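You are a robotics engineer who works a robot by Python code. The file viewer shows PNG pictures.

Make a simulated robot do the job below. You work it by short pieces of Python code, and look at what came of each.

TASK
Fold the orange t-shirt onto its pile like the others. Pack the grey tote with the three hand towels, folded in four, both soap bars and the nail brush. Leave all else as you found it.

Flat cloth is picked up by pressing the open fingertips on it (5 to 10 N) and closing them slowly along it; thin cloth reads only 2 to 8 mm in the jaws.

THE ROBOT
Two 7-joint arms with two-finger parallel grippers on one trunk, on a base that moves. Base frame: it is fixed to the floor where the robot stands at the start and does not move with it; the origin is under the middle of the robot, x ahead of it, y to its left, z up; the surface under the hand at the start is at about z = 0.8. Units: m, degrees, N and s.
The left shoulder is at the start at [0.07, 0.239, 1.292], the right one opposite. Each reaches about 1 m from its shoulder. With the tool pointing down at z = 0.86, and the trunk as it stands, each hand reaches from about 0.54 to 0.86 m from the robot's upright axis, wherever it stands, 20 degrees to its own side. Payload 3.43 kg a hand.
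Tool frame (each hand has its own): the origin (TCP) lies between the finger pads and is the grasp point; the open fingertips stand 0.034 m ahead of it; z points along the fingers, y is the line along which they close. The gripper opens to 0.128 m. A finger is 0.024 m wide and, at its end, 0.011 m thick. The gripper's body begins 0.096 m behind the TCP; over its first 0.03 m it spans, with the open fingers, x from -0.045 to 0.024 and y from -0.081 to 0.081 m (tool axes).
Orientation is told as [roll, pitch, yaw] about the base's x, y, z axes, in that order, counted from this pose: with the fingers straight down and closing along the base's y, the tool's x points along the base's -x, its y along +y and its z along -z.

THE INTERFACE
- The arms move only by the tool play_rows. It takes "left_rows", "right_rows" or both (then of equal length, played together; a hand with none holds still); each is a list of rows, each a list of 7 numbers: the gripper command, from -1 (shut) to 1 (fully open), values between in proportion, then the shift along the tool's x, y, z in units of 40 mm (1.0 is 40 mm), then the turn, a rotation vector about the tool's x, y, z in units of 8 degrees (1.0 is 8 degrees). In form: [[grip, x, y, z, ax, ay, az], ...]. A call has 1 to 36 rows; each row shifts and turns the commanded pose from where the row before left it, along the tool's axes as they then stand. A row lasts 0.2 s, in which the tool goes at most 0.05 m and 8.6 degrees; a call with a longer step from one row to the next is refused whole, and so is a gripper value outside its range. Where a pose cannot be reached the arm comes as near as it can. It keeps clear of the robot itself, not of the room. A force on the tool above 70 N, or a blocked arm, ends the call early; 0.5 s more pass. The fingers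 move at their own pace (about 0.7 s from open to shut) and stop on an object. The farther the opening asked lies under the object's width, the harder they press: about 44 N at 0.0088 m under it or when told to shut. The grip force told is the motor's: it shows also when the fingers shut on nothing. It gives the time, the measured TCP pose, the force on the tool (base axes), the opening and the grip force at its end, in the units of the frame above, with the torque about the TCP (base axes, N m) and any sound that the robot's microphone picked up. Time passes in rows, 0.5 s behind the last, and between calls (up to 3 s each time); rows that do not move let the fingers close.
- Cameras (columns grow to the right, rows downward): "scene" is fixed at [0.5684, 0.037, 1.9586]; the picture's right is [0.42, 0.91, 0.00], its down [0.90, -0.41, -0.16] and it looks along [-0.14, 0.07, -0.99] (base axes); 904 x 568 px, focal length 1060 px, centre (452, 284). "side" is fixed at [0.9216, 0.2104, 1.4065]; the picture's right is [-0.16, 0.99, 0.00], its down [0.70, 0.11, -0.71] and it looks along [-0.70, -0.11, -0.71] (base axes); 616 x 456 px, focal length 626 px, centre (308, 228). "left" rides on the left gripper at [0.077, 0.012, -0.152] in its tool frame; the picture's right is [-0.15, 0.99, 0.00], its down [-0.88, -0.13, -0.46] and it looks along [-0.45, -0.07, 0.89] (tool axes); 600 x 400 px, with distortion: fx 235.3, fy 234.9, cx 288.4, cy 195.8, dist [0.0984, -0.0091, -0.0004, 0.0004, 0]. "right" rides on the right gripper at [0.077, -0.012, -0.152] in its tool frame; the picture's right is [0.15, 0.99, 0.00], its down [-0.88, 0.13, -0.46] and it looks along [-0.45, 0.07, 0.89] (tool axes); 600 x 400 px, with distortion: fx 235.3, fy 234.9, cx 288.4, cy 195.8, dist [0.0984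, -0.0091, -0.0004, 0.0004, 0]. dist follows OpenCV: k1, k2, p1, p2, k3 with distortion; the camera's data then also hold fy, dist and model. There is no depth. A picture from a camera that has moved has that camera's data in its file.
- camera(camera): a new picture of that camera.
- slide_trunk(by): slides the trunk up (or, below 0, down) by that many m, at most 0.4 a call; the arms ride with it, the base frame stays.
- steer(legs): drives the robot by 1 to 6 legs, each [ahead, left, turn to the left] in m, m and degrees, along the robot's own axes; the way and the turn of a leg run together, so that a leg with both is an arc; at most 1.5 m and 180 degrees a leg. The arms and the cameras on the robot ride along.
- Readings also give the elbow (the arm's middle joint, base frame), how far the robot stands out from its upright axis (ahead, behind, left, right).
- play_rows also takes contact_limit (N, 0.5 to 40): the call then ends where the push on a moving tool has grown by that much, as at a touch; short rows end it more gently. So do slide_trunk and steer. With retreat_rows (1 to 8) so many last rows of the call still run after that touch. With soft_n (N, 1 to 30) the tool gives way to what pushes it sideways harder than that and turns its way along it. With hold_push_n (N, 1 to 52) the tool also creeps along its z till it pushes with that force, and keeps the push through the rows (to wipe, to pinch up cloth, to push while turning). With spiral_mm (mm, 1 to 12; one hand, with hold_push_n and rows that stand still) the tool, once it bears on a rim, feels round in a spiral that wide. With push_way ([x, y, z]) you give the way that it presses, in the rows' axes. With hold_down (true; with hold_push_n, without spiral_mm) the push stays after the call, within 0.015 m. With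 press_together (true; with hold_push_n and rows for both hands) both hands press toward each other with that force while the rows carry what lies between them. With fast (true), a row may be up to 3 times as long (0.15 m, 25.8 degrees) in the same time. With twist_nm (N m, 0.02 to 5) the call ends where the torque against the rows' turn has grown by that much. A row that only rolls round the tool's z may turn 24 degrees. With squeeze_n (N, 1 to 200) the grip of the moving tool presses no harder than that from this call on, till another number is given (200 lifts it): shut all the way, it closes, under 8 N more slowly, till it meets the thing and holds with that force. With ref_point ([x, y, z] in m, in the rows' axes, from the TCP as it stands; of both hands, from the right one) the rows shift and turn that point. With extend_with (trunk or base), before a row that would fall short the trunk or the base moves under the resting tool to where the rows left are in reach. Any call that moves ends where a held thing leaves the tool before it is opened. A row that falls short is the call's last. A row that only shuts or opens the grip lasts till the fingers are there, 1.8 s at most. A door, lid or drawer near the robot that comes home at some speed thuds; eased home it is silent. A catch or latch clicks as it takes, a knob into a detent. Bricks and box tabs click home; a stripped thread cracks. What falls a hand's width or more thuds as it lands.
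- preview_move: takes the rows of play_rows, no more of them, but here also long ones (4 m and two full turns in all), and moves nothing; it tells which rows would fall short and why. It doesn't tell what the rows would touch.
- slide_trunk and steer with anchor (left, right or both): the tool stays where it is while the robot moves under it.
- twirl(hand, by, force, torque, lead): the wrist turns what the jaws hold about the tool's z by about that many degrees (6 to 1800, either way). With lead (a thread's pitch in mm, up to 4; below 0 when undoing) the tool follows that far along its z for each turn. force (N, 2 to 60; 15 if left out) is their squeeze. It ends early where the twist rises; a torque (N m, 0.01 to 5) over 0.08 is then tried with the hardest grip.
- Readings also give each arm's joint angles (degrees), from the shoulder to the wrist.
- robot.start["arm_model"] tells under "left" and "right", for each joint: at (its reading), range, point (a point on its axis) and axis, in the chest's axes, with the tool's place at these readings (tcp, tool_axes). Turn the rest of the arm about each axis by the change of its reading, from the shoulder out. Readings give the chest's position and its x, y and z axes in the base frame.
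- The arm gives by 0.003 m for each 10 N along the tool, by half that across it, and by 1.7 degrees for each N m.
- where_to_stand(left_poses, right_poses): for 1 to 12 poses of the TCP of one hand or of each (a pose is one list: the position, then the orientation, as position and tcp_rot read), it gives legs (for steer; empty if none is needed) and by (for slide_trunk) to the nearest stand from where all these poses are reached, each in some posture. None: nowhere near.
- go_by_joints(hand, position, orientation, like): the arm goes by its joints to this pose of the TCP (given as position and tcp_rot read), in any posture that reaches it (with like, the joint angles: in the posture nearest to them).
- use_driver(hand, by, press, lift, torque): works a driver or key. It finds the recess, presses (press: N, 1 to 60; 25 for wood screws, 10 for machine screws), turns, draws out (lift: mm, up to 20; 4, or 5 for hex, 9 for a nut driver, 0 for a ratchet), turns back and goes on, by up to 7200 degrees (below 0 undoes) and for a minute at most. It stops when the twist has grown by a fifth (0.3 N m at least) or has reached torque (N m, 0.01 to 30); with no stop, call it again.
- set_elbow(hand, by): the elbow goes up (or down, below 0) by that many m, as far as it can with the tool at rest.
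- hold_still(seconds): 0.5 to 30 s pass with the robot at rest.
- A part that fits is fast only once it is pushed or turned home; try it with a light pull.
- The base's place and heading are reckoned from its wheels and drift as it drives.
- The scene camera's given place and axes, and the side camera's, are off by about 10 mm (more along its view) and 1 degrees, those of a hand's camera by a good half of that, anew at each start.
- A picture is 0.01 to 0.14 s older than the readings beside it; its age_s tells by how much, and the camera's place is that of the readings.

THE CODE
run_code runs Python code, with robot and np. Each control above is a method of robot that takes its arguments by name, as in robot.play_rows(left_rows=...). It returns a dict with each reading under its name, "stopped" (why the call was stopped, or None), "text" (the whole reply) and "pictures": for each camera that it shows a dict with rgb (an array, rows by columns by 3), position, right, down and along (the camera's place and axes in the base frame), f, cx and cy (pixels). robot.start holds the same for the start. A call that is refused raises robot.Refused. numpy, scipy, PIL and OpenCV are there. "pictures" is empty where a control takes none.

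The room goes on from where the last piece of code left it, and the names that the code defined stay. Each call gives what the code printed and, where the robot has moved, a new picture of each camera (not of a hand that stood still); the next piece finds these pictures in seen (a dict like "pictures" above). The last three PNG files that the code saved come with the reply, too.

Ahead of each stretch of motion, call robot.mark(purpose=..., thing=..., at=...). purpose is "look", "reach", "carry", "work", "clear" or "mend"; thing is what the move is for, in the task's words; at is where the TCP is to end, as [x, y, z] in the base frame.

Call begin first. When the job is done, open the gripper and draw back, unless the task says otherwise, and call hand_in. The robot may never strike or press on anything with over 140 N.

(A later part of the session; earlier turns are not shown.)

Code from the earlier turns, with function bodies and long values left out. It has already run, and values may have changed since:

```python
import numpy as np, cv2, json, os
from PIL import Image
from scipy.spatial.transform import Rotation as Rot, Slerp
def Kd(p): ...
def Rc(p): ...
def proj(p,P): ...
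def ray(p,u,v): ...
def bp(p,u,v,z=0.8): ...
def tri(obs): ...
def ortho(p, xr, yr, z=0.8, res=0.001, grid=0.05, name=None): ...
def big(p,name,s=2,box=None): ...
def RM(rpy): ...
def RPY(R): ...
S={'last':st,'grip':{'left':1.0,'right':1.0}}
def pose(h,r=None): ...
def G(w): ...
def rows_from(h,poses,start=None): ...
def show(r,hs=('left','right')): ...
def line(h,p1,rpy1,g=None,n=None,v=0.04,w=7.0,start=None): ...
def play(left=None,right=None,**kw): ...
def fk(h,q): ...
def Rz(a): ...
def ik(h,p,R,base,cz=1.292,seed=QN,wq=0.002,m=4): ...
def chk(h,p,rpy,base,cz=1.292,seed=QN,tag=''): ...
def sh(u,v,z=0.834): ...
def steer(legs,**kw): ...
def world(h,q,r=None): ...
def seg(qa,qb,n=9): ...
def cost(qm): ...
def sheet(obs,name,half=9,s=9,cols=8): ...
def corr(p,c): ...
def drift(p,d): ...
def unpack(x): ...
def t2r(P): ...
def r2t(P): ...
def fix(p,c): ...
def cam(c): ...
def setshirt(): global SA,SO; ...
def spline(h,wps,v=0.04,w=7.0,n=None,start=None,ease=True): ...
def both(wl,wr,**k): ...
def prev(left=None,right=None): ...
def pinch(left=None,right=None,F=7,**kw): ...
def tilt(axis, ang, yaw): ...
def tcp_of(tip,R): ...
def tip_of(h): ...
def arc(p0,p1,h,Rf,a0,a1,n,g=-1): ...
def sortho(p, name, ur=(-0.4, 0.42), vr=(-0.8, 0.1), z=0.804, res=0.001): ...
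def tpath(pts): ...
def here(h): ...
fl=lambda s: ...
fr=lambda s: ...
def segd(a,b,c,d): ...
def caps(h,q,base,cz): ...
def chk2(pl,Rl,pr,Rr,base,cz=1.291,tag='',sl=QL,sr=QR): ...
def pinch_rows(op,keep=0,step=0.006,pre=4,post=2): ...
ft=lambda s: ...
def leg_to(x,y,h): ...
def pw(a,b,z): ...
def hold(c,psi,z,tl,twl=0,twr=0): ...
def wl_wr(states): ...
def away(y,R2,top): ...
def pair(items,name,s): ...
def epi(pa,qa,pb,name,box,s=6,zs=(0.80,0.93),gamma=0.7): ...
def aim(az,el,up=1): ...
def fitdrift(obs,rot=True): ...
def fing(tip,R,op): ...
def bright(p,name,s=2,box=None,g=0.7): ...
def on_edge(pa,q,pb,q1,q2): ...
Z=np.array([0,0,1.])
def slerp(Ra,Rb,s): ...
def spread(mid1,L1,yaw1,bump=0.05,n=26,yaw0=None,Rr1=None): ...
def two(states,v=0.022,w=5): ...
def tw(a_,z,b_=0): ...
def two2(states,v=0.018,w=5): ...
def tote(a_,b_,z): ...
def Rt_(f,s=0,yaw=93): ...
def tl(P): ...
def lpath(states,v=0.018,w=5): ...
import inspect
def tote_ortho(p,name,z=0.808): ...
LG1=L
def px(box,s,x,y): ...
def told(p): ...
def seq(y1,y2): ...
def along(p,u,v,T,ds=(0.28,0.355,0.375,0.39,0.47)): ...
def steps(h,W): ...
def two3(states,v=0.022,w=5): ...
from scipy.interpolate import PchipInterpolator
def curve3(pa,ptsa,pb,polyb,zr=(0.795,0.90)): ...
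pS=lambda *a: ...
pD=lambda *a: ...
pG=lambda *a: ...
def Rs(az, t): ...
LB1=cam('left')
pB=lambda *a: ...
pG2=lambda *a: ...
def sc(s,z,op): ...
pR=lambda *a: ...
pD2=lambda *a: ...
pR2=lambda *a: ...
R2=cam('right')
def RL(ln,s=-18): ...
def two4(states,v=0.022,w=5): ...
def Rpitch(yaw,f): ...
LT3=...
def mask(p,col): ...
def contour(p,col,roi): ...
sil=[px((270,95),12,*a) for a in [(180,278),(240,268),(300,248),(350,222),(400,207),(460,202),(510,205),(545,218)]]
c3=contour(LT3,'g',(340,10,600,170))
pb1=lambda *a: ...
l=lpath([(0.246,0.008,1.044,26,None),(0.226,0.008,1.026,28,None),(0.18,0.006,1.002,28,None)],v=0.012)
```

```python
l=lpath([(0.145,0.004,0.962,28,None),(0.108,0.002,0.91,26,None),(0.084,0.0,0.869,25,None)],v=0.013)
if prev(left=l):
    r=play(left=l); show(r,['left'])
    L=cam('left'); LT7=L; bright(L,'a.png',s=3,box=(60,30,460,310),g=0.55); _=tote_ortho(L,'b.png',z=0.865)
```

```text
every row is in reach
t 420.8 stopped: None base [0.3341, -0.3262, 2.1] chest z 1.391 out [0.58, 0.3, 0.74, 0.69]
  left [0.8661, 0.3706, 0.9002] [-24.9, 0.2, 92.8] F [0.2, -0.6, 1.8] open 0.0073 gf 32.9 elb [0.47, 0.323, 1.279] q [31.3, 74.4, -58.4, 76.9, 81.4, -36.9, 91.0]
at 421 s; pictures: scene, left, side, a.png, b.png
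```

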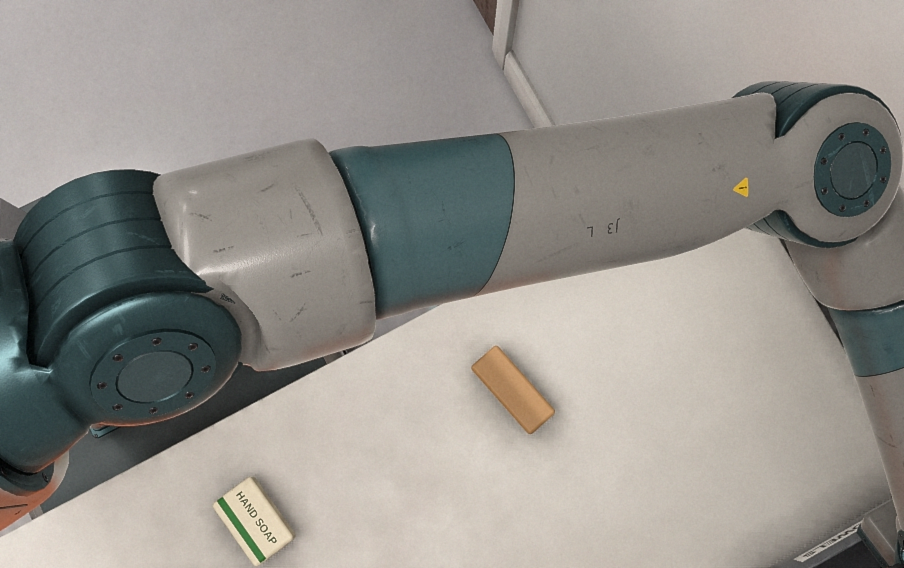

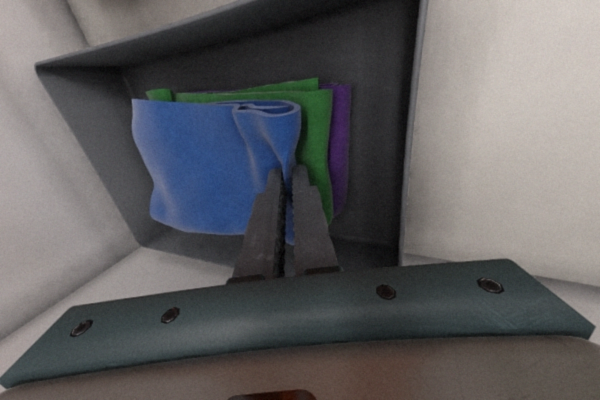

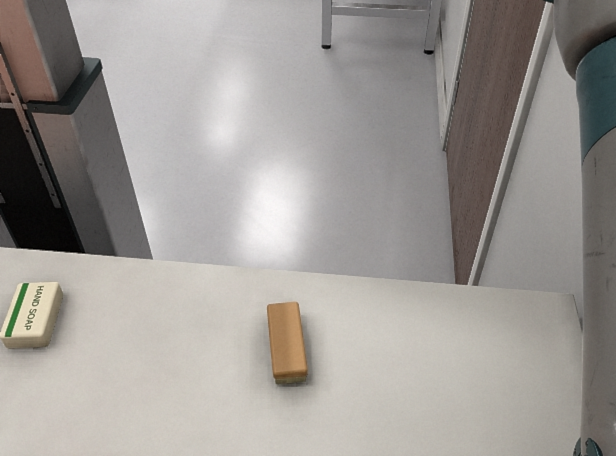

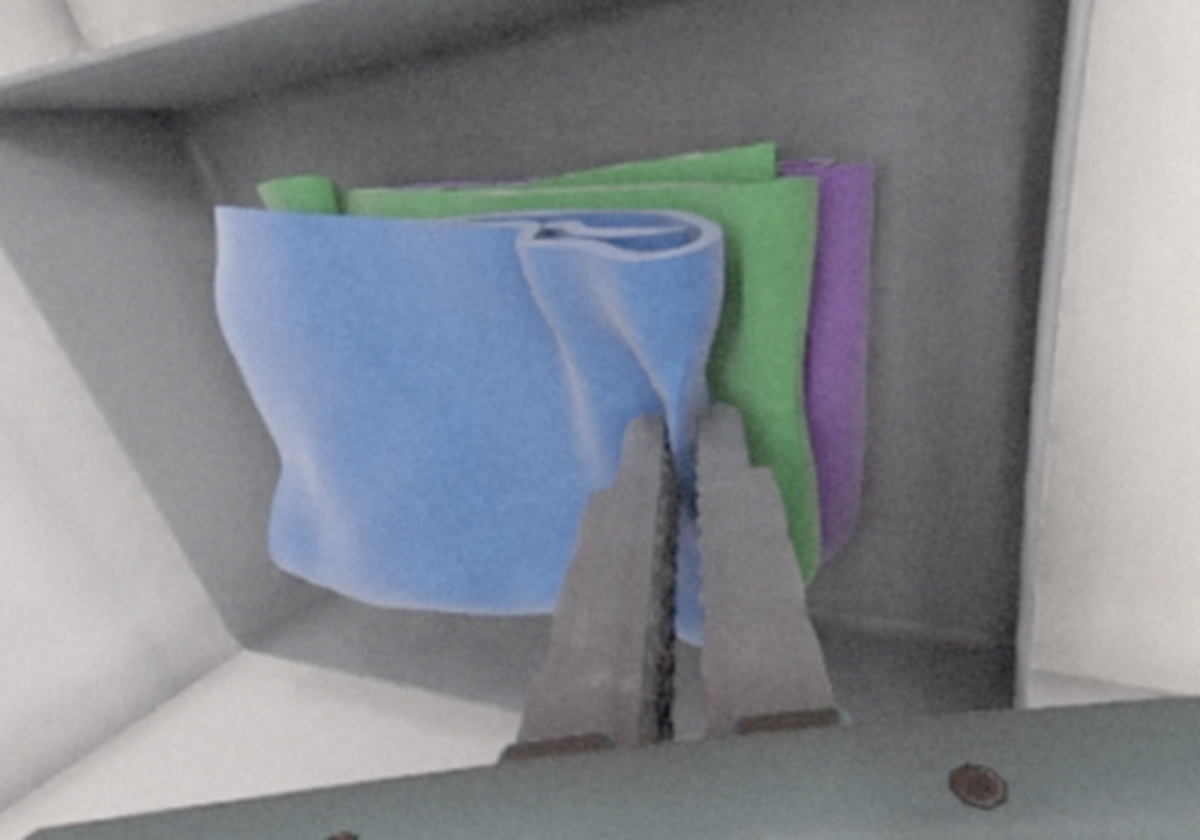

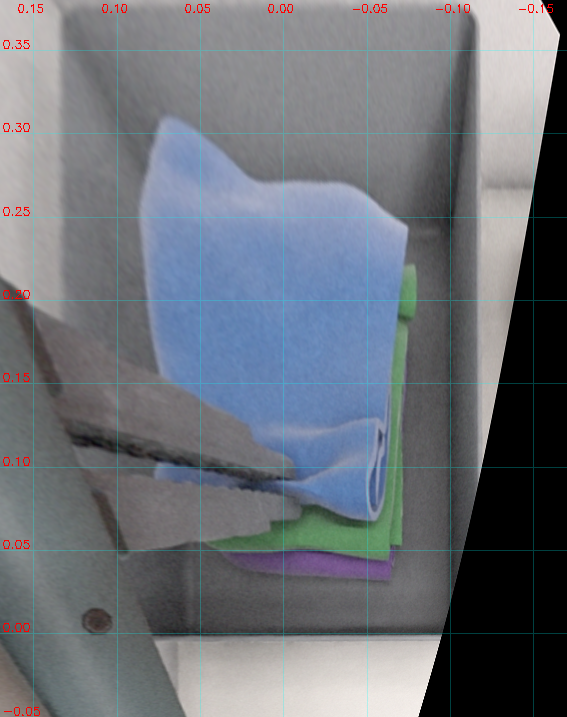

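```python
bright(LT7,'a.png',s=14,box=(120,72,205,125),g=0.55)
for P in [tote(0.256,-0.0745,0.844),tote(0.24,-0.078,0.85),tote(0.22,-0.078,0.85)]: print(((proj(LT7,P)[0]-[120,72]+.5)*14).round())
```

```text
[333. 362.]
[381. 300.]
[572. 273.]
at 421 s; pictures: a.png
```

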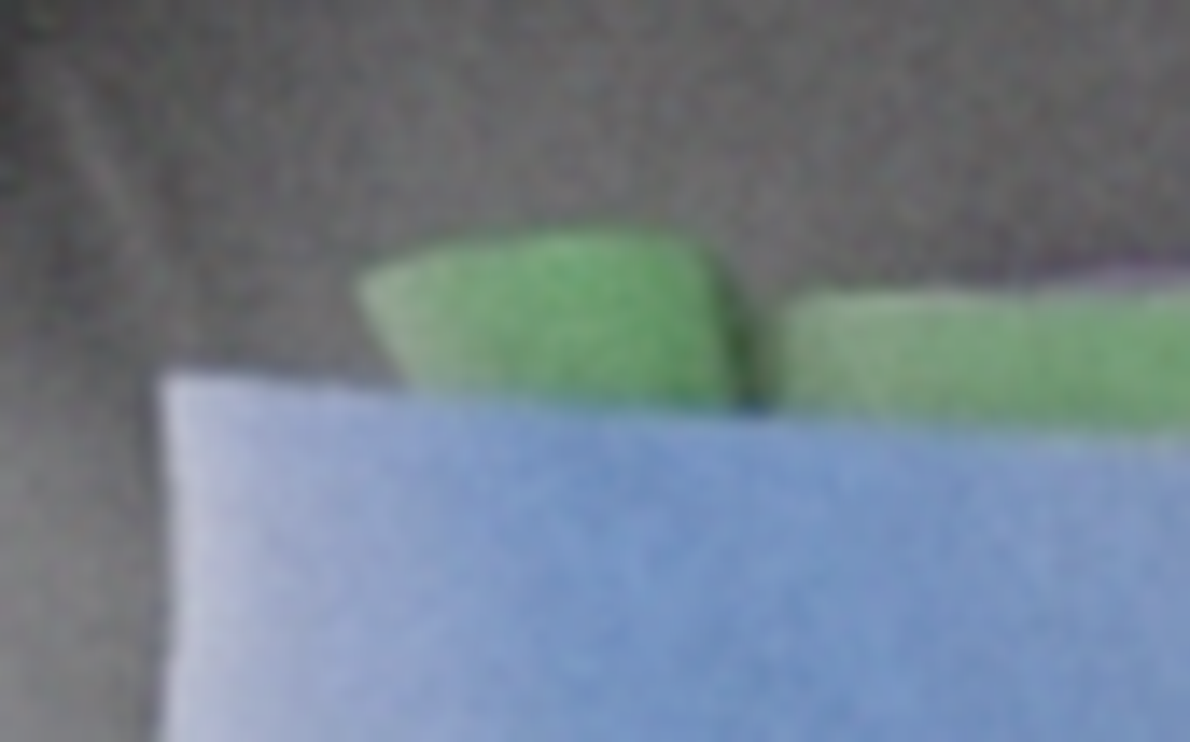

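```python
robot.mark(purpose="clear", thing="blue hand towel", at=[float(v) for v in tcp_of(tote(0.06,-0.03,0.975),Rt_(14))])
rows=tpath([here('left'),(tote(0.081,0,0.869),Rt_(25),0.024,3),(tote(0.063,0,0.893),Rt_(21),0.026,3),(tote(0.058,-0.005,0.935),Rt_(17),0.03,2),(tote(0.05,-0.03,0.975),Rt_(12,0,88),0.04,2)])
if prev(left=rows):
    r=play(left=rows); show(r,['left'])
    L=cam('left'); LT8=L; bright(L,'a.png',s=4,box=(110,50,400,280),g=0.55); _=tote_ortho(L,'b.png',z=0.87)
```

```text
every row is in reach
t 423.4 stopped: None base [0.3341, -0.3262, 2.1] chest z 1.391 out [0.58, 0.3, 0.73, 0.69]
  left [0.8403, 0.3378, 1.0078] [-11.9, -1.3, 88.2] F [-0.6, -0.4, 0.6] open 0.0403 gf 0.1 elb [0.461, 0.335, 1.327] q [40.6, 79.9, -55.1, 89.8, 79.8, -64.0, 94.8]
at 423 s; pictures: scene, left, side, a.png, b.png
```

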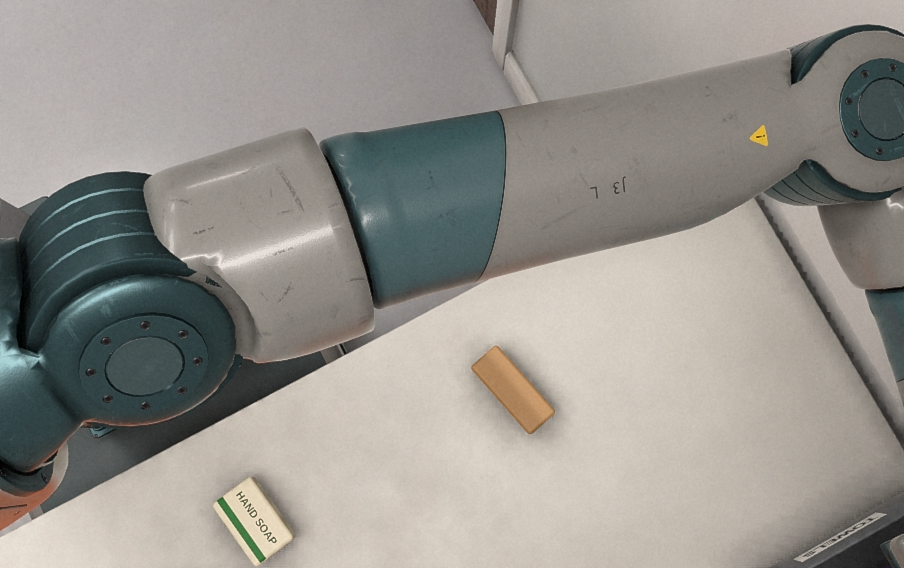

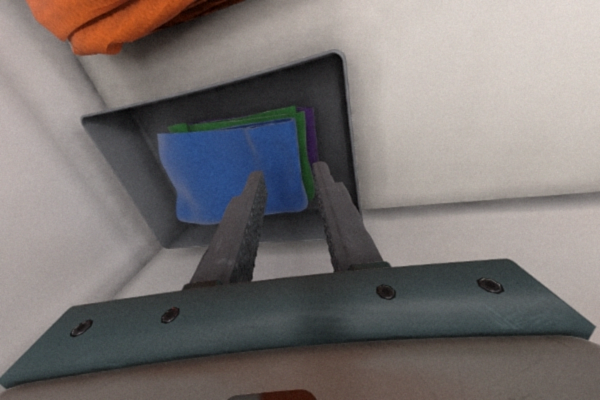

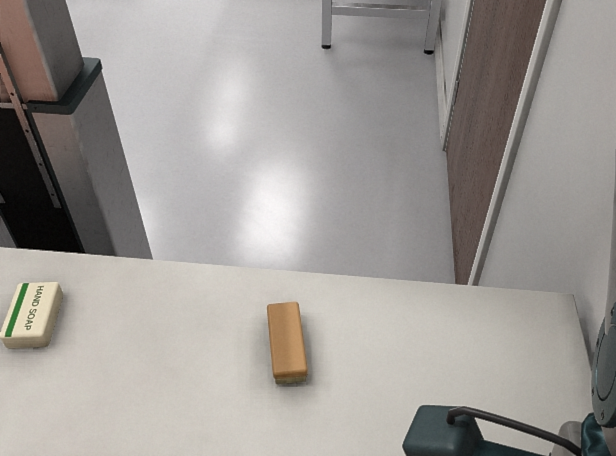

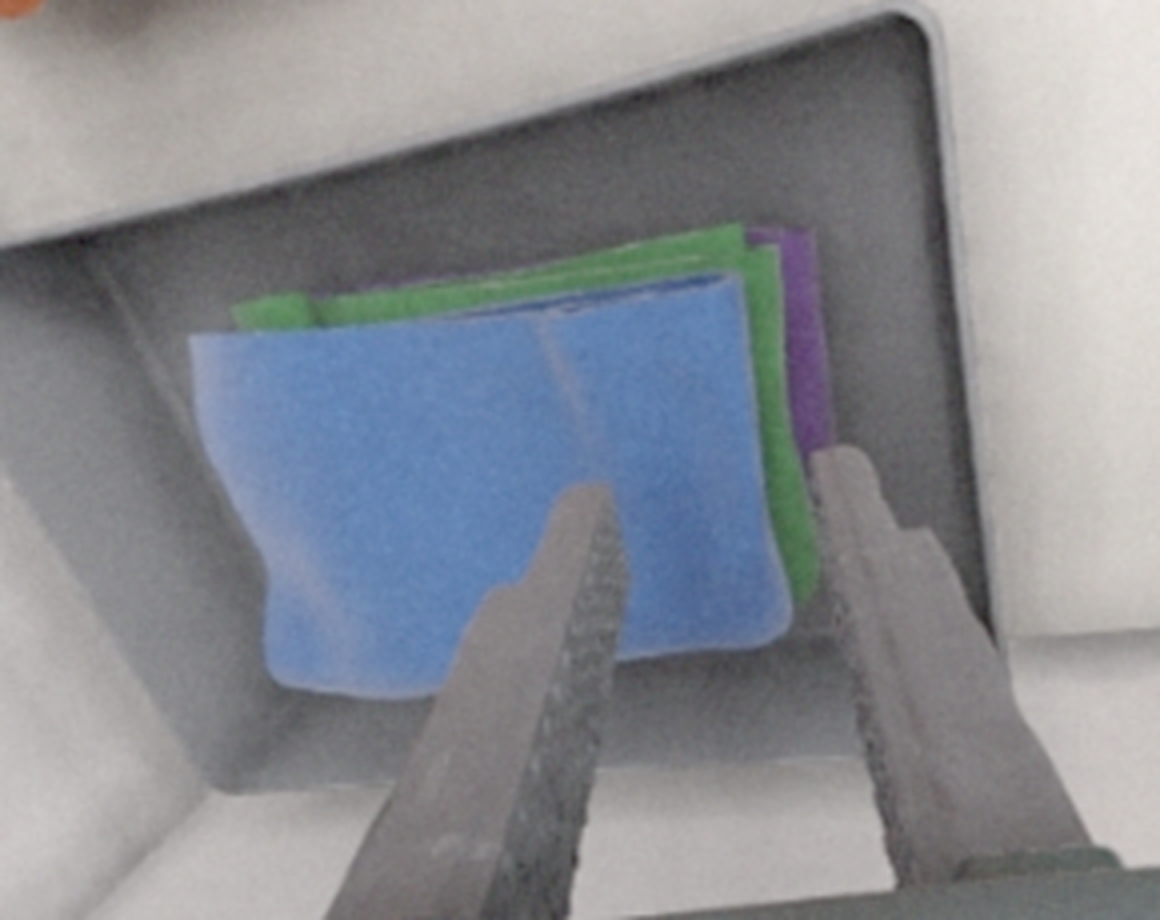

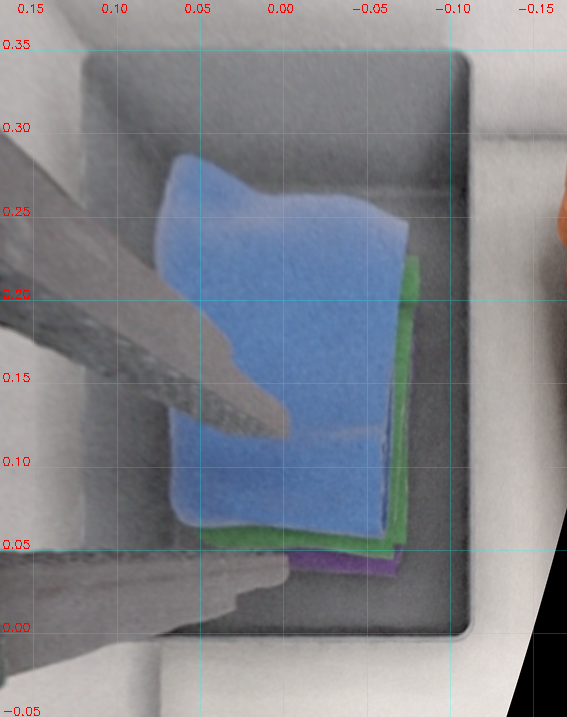

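```python
p7=lambda *a: px((60,30),3,*a); p8=lambda *a: px((110,50),4,*a)
for nm,a_,b_ in [('blue far right',(217,208),(190,337)),('blue far left',(272,560),(268,675)),('green far right',(258,188),(232,306)),('purple near right',(874,167),(815,230)),('green near right',(817,180),(778,246))]:
    X,res=tri([(LT7,*p7(*a_)),(LT8,*p8(*b_))]); print(nm,tl(X).round(4),np.round(res,4))
SC=cam('scene'); SD=cam('side')
_=ortho(SC,(0.47,0.60),(-0.25,-0.12),z=0.825,res=0.0002,grid=0.01,name='a.png')
_=ortho(SD,(0.47,0.60),(-0.25,-0.12),z=0.825,res=0.0002,grid=0.01,name='b.png')
a=np.array(Image.open('a.png')); b=np.array(Image.open('b.png')); Image.fromarray(np.hstack([a,b])).save('a.png')
a=ortho(SC,(0.45,0.59),(0.07,0.20),z=0.83,res=0.0002,grid=0.01); b=ortho(SD,(0.45,0.59),(0.07,0.20),z=0.83,res=0.0002,grid=0.01); Image.fromarray(np.hstack([a,b])).save('b.png')
```

```text
blue far right [ 0.2602 -0.0731  0.854 ] [0.0008 0.0008]
blue far left [0.2738 0.0523 0.8843] [0.0008 0.0008]
green far right [ 0.2437 -0.0785  0.848 ] [0.0003 0.0003]
purple near right [ 0.0404 -0.0603  0.8252] [0.0003 0.0003]
green near right [ 0.0495 -0.061   0.8457] [0.0004 0.0004]
at 423 s; pictures: a.png, b.png
```

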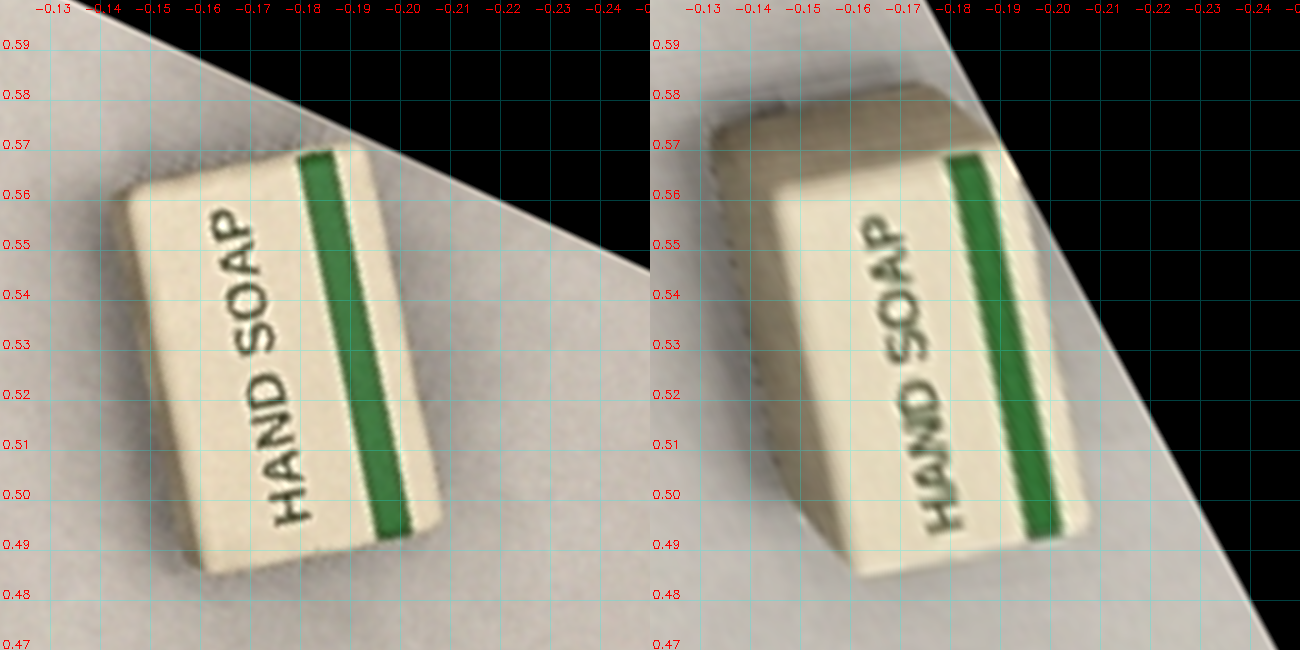

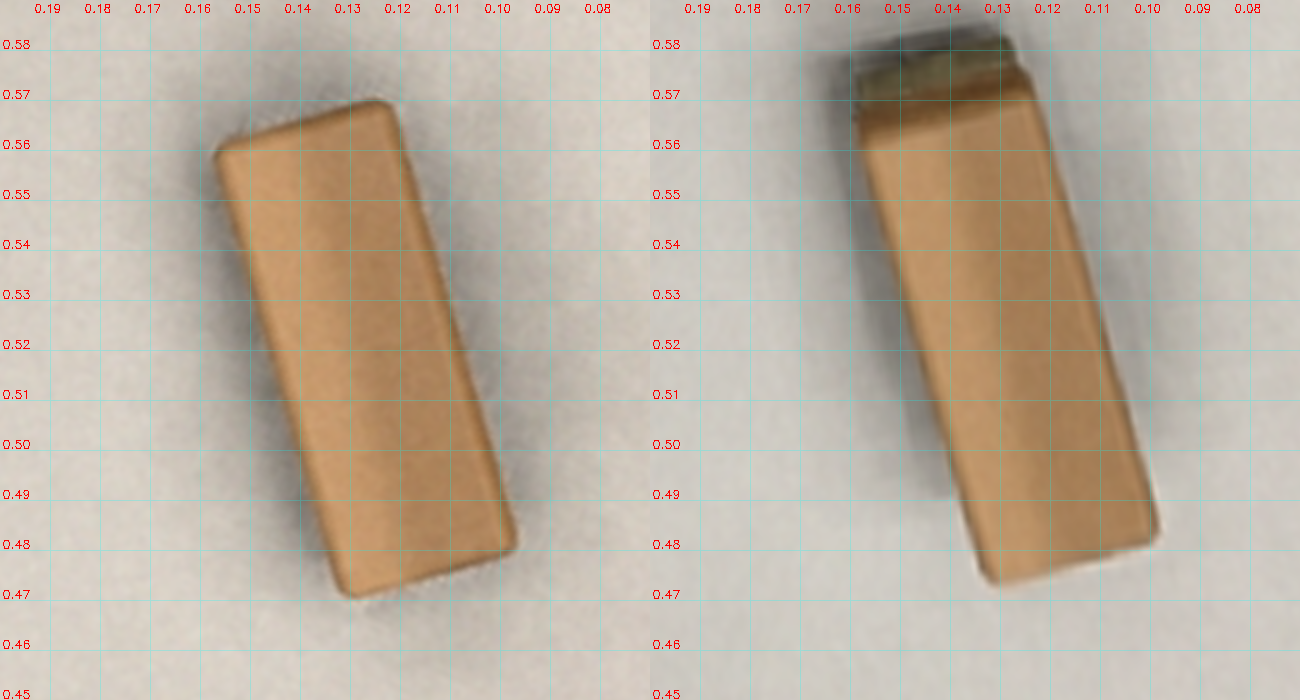

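```python
bs=tuple(S['last']['robot x, y, heading'])
for cz in (1.33,1.30,1.27,1.24):
    for f in (22,25,28):
        R=Rpitch(3,f); q,e,ea,el=ik('left',tcp_of(tote(0.305,-0.02,0.814),R),R,bs,cz,np.array([55,45,-55,40,78,-50,-20.])); print(cz,f,q.round(0),round(e,4),el.round(3))
    R=Rpitch(-135,25); q,e,ea,el=ik('left',tcp_of(np.array([0.539,-0.584,0.809]),R),R,bs,cz,np.array([49,-12,-100,103,61,-75,-23.])); print('   s2',q.round(0),round(e,4),el.round(3))
S1=np.array([0.5275,-0.177,0.0]); R1s=Rpitch(-78.5,25); fdir=np.array([np.cos(np.radians(-78.5)),np.sin(np.radians(-78.5)),0])
g1=S1+fdir*0.008+Z*0.809; pre=g1-R1s[:,2]*0.065
Rm=Rpitch(5,8)
l=spline('left',[(tcp_of(np.array([0.68,0.10,0.97]),Rm),Rm,0.08),(tcp_of(pre,R1s),R1s,0.105)],v=0.04,w=8)
print(len(l),steps('left',l)); ok=prev(left=l+[(tcp_of(g1,R1s),R1s,G(0.105))])
```

```text
1.33 22 [ 63.  35. -56.  10.  80. -50. -33.] 0.0116 [0.724 0.156 1.184]
1.33 25 [ 63.  35. -54.  10.  82. -48. -35.] 0.0072 [0.72  0.159 1.181]
1.33 28 [ 62.  36. -52.  10.  83. -47. -38.] 0.003 [0.716 0.162 1.177]
   s2 [  48.  -10. -101.   99.   60.  -72.  -27.] 0.0 [ 0.707 -0.178  1.051]
1.3 22 [ 66.  36. -56.  10.  80. -54. -33.] 0.0062 [0.728 0.16  1.17 ]
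1.3 25 [ 65.  36. -54.  10.  80. -52. -35.] 0.0017 [0.724 0.163 1.167]
1.3 28 [ 60.  41. -53.  23.  80. -50. -28.] 0.0 [0.691 0.194 1.15 ]
   s2 [ 50. -11. -99. 102.  62. -75. -24.] 0.0 [ 0.716 -0.181  1.032]
1.27 22 [ 69.  36. -56.  10.  78. -57. -32.] 0.0017 [0.731 0.164 1.157]
1.27 25 [ 64.  42. -55.  24.  78. -56. -25.] 0.0 [0.697 0.197 1.139]
1.27 28 [ 60.  45. -55.  32.  78. -53. -21.] 0.0 [0.674 0.216 1.129]
   s2 [ 52. -12. -97. 105.  64. -77. -22.] 0.0 [ 0.725 -0.186  1.015]
1.24 22 [ 68.  41. -57.  22.  76. -61. -24.] 0.0 [0.71  0.192 1.131]
1.24 25 [ 64.  45. -56.  31.  76. -59. -20.] 0.0 [0.683 0.215 1.119]
1.24 28 [ 61.  48. -55.  38.  76. -56. -17.] 0.0 [0.664 0.23  1.11 ]
   s2 [ 54. -12. -95. 107.  66. -80. -20.] 0.0 [ 0.733 -0.191  0.998]
24 (np.float64(0.0284), np.float64(8.25))
left hand would fall short: row 14, 15, 16, 17, 18, 19, 20, 21, 22, 23, 24, 25 (row 14: joint 4 at its end (1 is at the shoulder); short by 0.019 m and 5.0 degrees; another posture of the arm reaches the last pose; with extend_with the robot looks for a place from which the rows are in reach)
at 423 s; pictures: scene, side
```

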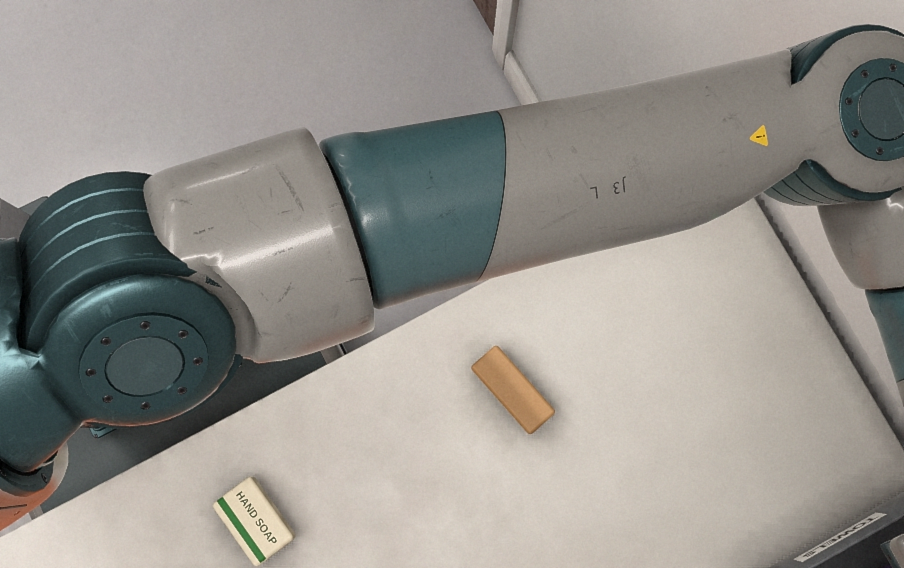

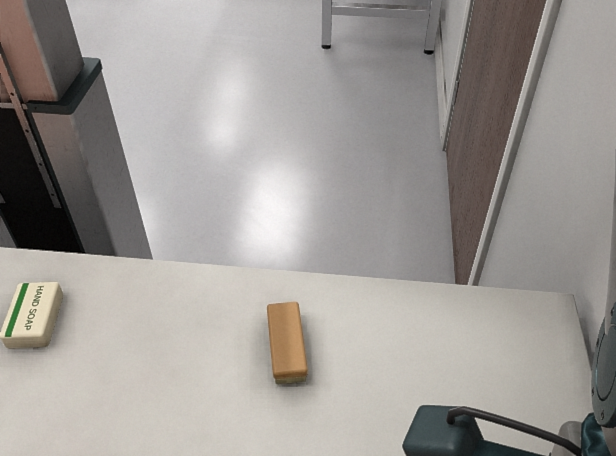

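```python
pre=g1-R1s[:,2]*0.05
def chkpath(W,cz,q=None):
    q=np.array(S['last']['left_joint angles']) if q is None else q; out=[]
    for p_,R,_ in W:
        q,e,ea,el=ik('left',p_,R,bs,cz,q,m=1); out.append((q[3].round(0),q[5].round(0),round(e,3),el[1].round(3)))
    print([tuple(float(x) for x in o) for o in out]); return q
p0,R0=pose('left'); Rm=Rpitch(0,4); Rm2=Rpitch(-55,12)
l=spline('left',[(tcp_of(np.array([0.74,0.06,0.96]),Rm),Rm,0.08),(tcp_of(np.array([0.60,-0.14,0.885]),Rm2),Rm2,0.105),(tcp_of(pre,R1s),R1s,0.105),(tcp_of(g1,R1s),R1s,0.105)],v=0.04,w=8,start=(p0+Z*0.06,R0))
print(len(l)); qe=chkpath(l,1.45)
```

```text
34
[(96.0, -63.0, 0.0, 0.341), (101.0, -62.0, 0.0, 0.342), (106.0, -61.0, 0.0, 0.342), (111.0, -61.0, 0.0, 0.341), (115.0, -62.0, 0.0, 0.34), (119.0, -62.0, 0.0, 0.338), (123.0, -64.0, 0.0, 0.335), (127.0, -66.0, 0.0, 0.331), (130.0, -69.0, 0.0, 0.325), (133.0, -71.0, 0.0, 0.319), (136.0, -70.0, 0.0, 0.313), (138.0, -70.0, 0.0, 0.305), (139.0, -69.0, 0.0, 0.295), (140.0, -69.0, 0.0, 0.283), (140.0, -67.0, 0.0, 0.274), (139.0, -65.0, 0.0, 0.269), (138.0, -61.0, 0.0, 0.27), (138.0, -59.0, 0.0, 0.271), (138.0, -58.0, 0.0, 0.272), (138.0, -57.0, 0.0, 0.274), (138.0, -55.0, 0.0, 0.275), (138.0, -54.0, 0.0, 0.276), (138.0, -53.0, 0.0, 0.277), (137.0, -52.0, 0.0, 0.277), (137.0, -52.0, 0.0, 0.277), (137.0, -51.0, 0.0, 0.276), (137.0, -51.0, 0.0, 0.275), (137.0, -50.0, 0.0, 0.273), (136.0, -50.0, 0.0, 0.27), (136.0, -50.0, 0.0, 0.266), (136.0, -50.0, 0.0, 0.262), (135.0, -50.0, 0.0, 0.257), (133.0, -50.0, 0.0, 0.247), (127.0, -48.0, 0.0, 0.228)]
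at 423 s; pictures: none, as the robot has not moved
```

```python
robot.mark(purpose="reach", thing="soap bar", at=[float(v) for v in tcp_of(g1,R1s)])
r=robot.slide_trunk(by=0.06); S['last']=r; show(r,['left'])
l=spline('left',[(tcp_of(np.array([0.74,0.06,0.96]),Rm),Rm,0.08),(tcp_of(np.array([0.60,-0.14,0.885]),Rm2),Rm2,0.105),(tcp_of(pre,R1s),R1s,0.105)],v=0.045,w=8.4,n=24)
print(len(l),steps('left',l))
if steps('left',l)[1]>8.55 or steps('left',l)[0]>0.0495: l=spline('left',[(tcp_of(np.array([0.74,0.06,0.96]),Rm),Rm,0.08),(tcp_of(np.array([0.60,-0.14,0.885]),Rm2),Rm2,0.105),(tcp_of(pre,R1s),R1s,0.105)],v=0.045,w=8.4)
if prev(left=l+[(tcp_of(g1,R1s),R1s,G(0.105))]):
    r=play(left=l); show(r,['left'])
    L=cam('left'); bright(L,'a.png',s=2,g=0.7); _=ortho(L,(0.46,0.60),(-0.25,-0.11),z=0.825,res=0.0002,grid=0.01,name='b.png')
```

```text
t 424.7 stopped: None base [0.3341, -0.3262, 2.1] chest z 1.4504 out [0.58, 0.3, 0.73, 0.69]
  left [0.8407, 0.3378, 1.0664] [-11.8, -1.3, 88.1] F [-0.6, -0.3, 0.9] open 0.0403 gf 0.1 elb [0.462, 0.335, 1.388] q [42.1, 80.0, -57.1, 89.6, 80.1, -63.7, 94.7]
24 (np.float64(0.0682), np.float64(12.44))
Traceback (most recent call last):
  File "code150", line 6, in <module>
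    if prev(left=l+[(tcp_of(g1,R1s),R1s,G(0.105))]):
       ~~~~^^^^^^^^^^^^^^^^^^^^^^^^^^^^^^^^^^^^^^^^
  File "code20", line 47, in prev
    t=robot.preview_move(**a)['text']; print(t); return 'every row is in reach' in t
      ~~~~~~~~~~~~~~~~~~^^^^^
Refused: the rows must be a list of 1 to 36 entries
at 425 s; pictures: scene, right, left, side
```

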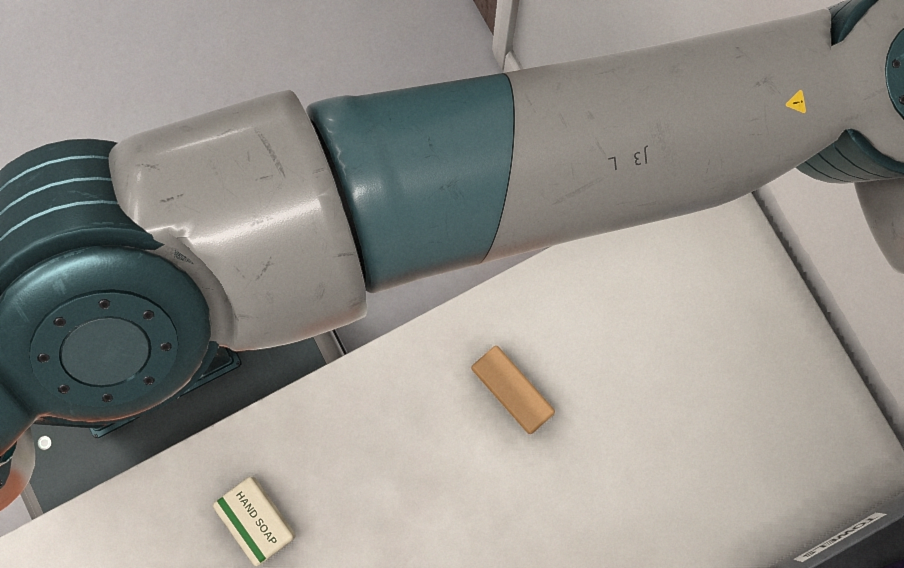

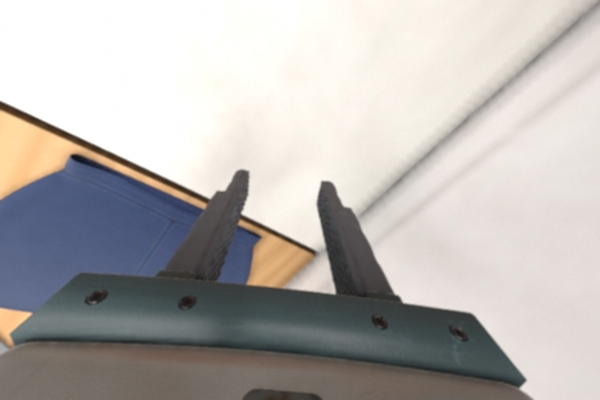

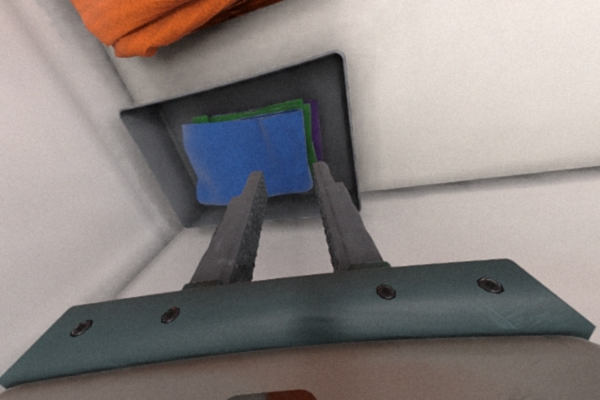

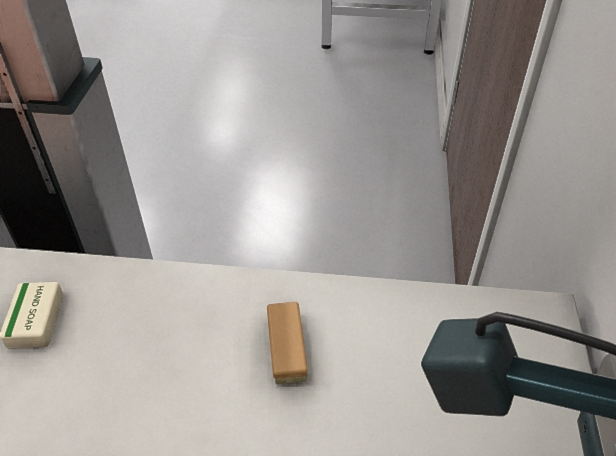

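```python
from scipy.interpolate import CubicSpline
def flow(h,wps,yaw0,v=0.044,w=8.0,ease=0.25):
    """wps: (tip, yaw (continuous), R, opening or None); evenly paced smooth path"""
    p0,R0=pose(h); P=[p0+R0[:,2]*0.034]; Y=[yaw0]; RR=[Rz(-yaw0)@R0]; g=[S['grip'][h]]
    for p_,y_,R,op in wps:
        P.append(np.array(p_,float)); Y.append(y_); RR.append(Rz(-y_)@R); g.append(g[-1] if op is None else (-1 if op==0 else G(op)))
    P=np.array(P); T=np.r_[0,np.cumsum(np.linalg.norm(np.diff(P,axis=0),axis=1)+0.01)]
    t=np.linspace(0,T[-1],600); Q=PchipInterpolator(T,P)(t); Yt=PchipInterpolator(T,Y)(t); Rs=Slerp(T,Rot.from_matrix(np.array(RR)))(t)
    Rs=Rot.from_euler('z',Yt[:,None],degrees=True)*Rs; M=Rs.as_matrix(); C=Q-M[:,:,2]*0.034
    m=np.r_[0,np.cumsum(np.maximum(np.linalg.norm(np.diff(C,axis=0),axis=1)/v,np.degrees((Rs[1:]*Rs[:-1].inv()).magnitude())/w))]
    N=int(np.ceil(m[-1]))
    inc=np.r_[0.5,np.ones(max(N-1,0)),0.65,0.3]; s=np.cumsum(inc)/inc.sum()*m[-1]
    idx=np.interp(s,m,np.arange(600)); out=[]
    for i in idx:
        k=int(round(i)); out.append((C[k],M[k],float(np.interp(t[k],T,g))))
    return out
l=flow('left',[((0.74,0.06,0.96),0,Rm,0.08),((0.60,-0.14,0.885),-58,Rpitch(-58,14),0.105),(pre,-78.5,R1s,0.105)],88)
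print(len(l),steps('left',l))
if prev(left=l+[(tcp_of(g1,R1s),R1s,G(0.105))]):
    r=play(left=l); show(r,['left'])
    L=cam('left'); bright(L,'a.png',s=2,g=0.7); _=ortho(L,(0.46,0.60),(-0.25,-0.11),z=0.825,res=0.0002,grid=0.01,name='b.png')
```

```text
34 (np.float64(0.0358), np.float64(9.03))
left hand would fall short: row 26, 27, 28, 29, 30, 31, 32, 33, 34, 35 (row 26: joint 7 at its end (1 is at the shoulder); short by 0.002 m and 3.0 degrees; the last pose is in reach with the trunk moved by -0.1 m; with extend_with the robot looks for a place from which the rows are in reach)
at 425 s; pictures: scene, side
```

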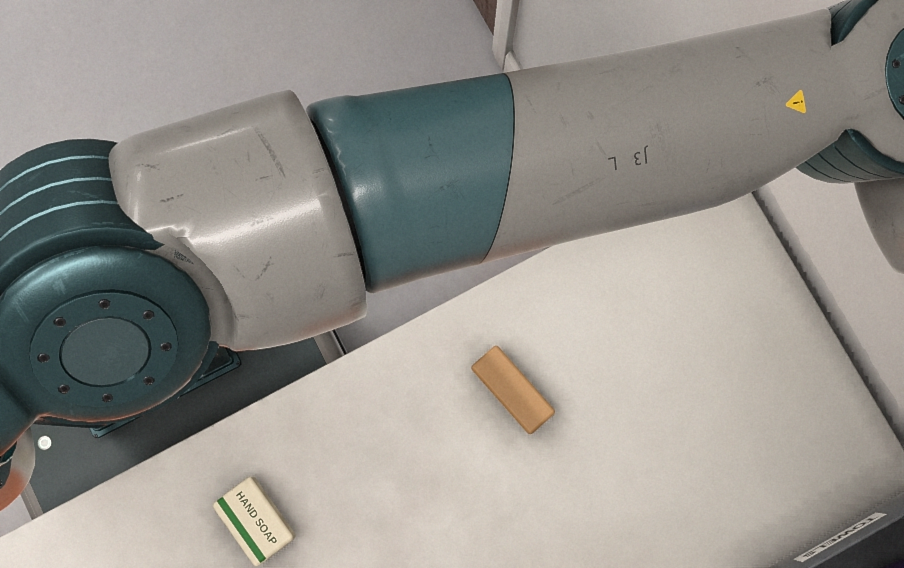

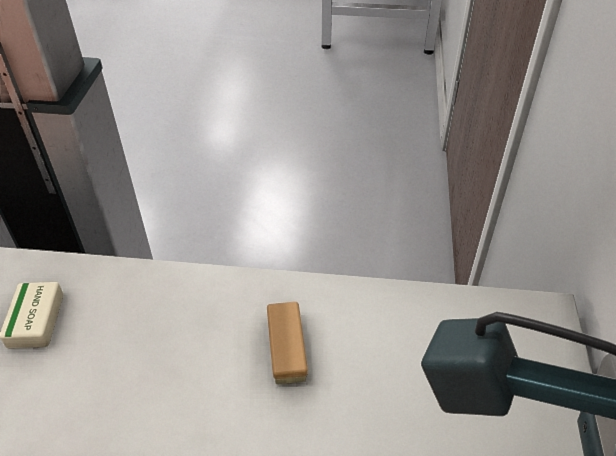

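```python
for p_,R,g_ in l[::3]: print(p_.round(3),np.round(RPY(R),1),round(g_,2))
print(RPY(Rm),RPY(R1s),RPY(Rpitch(-58,14)),pre,g1)
```

```text
[0.838 0.326 1.064] [-11.3  -1.4  84.3] -0.35
[0.815 0.253 1.047] [-8.4 -2.1 60.7] -0.19
[0.787 0.179 1.028] [-5.3 -2.8 37.3] -0.03
[0.754 0.105 1.007] [-2.1 -3.5 14. ] 0.14
[0.713 0.027 0.982] [ 0.  -5.5 -9.5] 0.31
[ 0.661 -0.06   0.952] [  0.   -9.5 -32.5] 0.46
[ 0.598 -0.124  0.919] [  0.  -13.6 -55.8] 0.63
[ 0.58  -0.133  0.91 ] [  7.2 -12.7 -78.9] 0.64
[ 0.565 -0.139  0.903] [  14.7   -8.5 -103.3] 0.64
[ 0.549 -0.144  0.896] [  20.2   -2.6 -125.6] 0.64
[ 0.533 -0.148  0.89 ] [  23.5    4.7 -147.4] 0.64
[ 0.522 -0.15   0.885] [  24.5   10.  -161.7] 0.64
[-0. -4. -0.] [  24.4811   10.0294 -161.7432] [  0. -14. -58.] [ 0.5249 -0.1641  0.8543] [ 0.5291 -0.1848  0.809 ]
at 425 s; pictures: none, as the robot has not moved
```

```python
print(R1s, np.linalg.det(R1s)); print(Rpitch(-78.5,25), RPY(Rpitch(-78.5,25)))
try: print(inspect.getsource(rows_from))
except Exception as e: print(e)
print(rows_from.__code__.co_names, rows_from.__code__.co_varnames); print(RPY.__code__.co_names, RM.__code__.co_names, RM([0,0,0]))
```

```text
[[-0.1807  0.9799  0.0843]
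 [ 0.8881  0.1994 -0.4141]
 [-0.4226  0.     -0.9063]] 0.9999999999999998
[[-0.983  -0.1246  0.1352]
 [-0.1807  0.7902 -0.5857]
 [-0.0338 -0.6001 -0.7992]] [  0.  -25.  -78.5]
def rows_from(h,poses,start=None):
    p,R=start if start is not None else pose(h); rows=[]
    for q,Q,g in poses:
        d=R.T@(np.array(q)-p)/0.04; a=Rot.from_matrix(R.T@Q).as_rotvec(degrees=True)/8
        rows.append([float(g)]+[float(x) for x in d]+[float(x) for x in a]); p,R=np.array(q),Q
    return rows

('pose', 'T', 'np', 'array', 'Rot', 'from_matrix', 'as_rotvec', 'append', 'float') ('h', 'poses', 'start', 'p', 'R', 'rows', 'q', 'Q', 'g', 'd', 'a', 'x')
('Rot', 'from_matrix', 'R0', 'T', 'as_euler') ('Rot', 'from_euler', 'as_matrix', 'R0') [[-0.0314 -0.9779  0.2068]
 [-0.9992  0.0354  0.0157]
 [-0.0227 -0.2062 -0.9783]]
at 425 s; pictures: none, as the robot has not moved
```

```python
R0=np.diag([-1.,1.,-1.]); print(RPY(R1s),RPY(pose('left')[1]),S['last']['left_tcp_rot'])
Rm=Rpitch(0,4); R1s=Rpitch(-78.5,25); pre=g1-R1s[:,2]*0.05
l=flow('left',[((0.74,0.06,0.96),0,Rm,0.08),((0.60,-0.14,0.885),-58,Rpitch(-58,14),0.105),(pre,-78.5,R1s,0.105)],88)
print(len(l),steps('left',l)); _=chkpath(l,1.45)
if steps('left',l)[1]<8.58 and prev(left=l+[(tcp_of(g1,R1s),R1s,G(0.105))]):
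    r=play(left=l); show(r,['left'])
    L=cam('left'); bright(L,'a.png',s=2,g=0.7); _=ortho(L,(0.46,0.60),(-0.25,-0.11),z=0.825,res=0.0002,grid=0.01,name='b.png')
```

```text
[ -0.  -25.  -78.5] [-11.8  -1.3  88.1] [-11.8, -1.3, 88.1]
24 (np.float64(0.036), np.float64(7.79))
[(92.0, -64.0, 0.0, 0.34), (95.0, -65.0, 0.0, 0.34), (97.0, -65.0, 0.0, 0.339), (100.0, -66.0, 0.0, 0.338), (104.0, -67.0, 0.0, 0.337), (107.0, -68.0, 0.0, 0.336), (110.0, -69.0, 0.0, 0.334), (113.0, -70.0, 0.0, 0.332), (116.0, -71.0, 0.0, 0.328), (120.0, -73.0, 0.0, 0.324), (123.0, -74.0, 0.0, 0.319), (126.0, -76.0, 0.0, 0.313), (129.0, -76.0, 0.0, 0.308), (132.0, -77.0, 0.0, 0.301), (134.0, -77.0, 0.0, 0.292), (136.0, -78.0, 0.0, 0.281), (138.0, -78.0, 0.0, 0.269), (138.0, -77.0, 0.0, 0.259), (139.0, -76.0, 0.0, 0.251), (139.0, -73.0, 0.0, 0.248), (138.0, -67.0, 0.0, 0.254), (137.0, -59.0, 0.0, 0.261), (136.0, -54.0, 0.0, 0.265), (135.0, -52.0, 0.0, 0.267)]
every row is in reach
t 430.8 stopped: None base [0.3341, -0.3262, 2.1] chest z 1.4503 out [0.58, 0.3, 0.66, 0.69]
  left [0.5232, -0.1505, 0.8864] [0.1, -25.2, -78.4] F [-0.1, 0.0, 0.6] open 0.1053 gf 0.1 elb [0.475, 0.265, 1.215] q [22.0, 58.3, -96.9, 134.5, 11.5, -50.7, 11.1]
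at 431 s; pictures: scene, left, side, a.png, b.png
```

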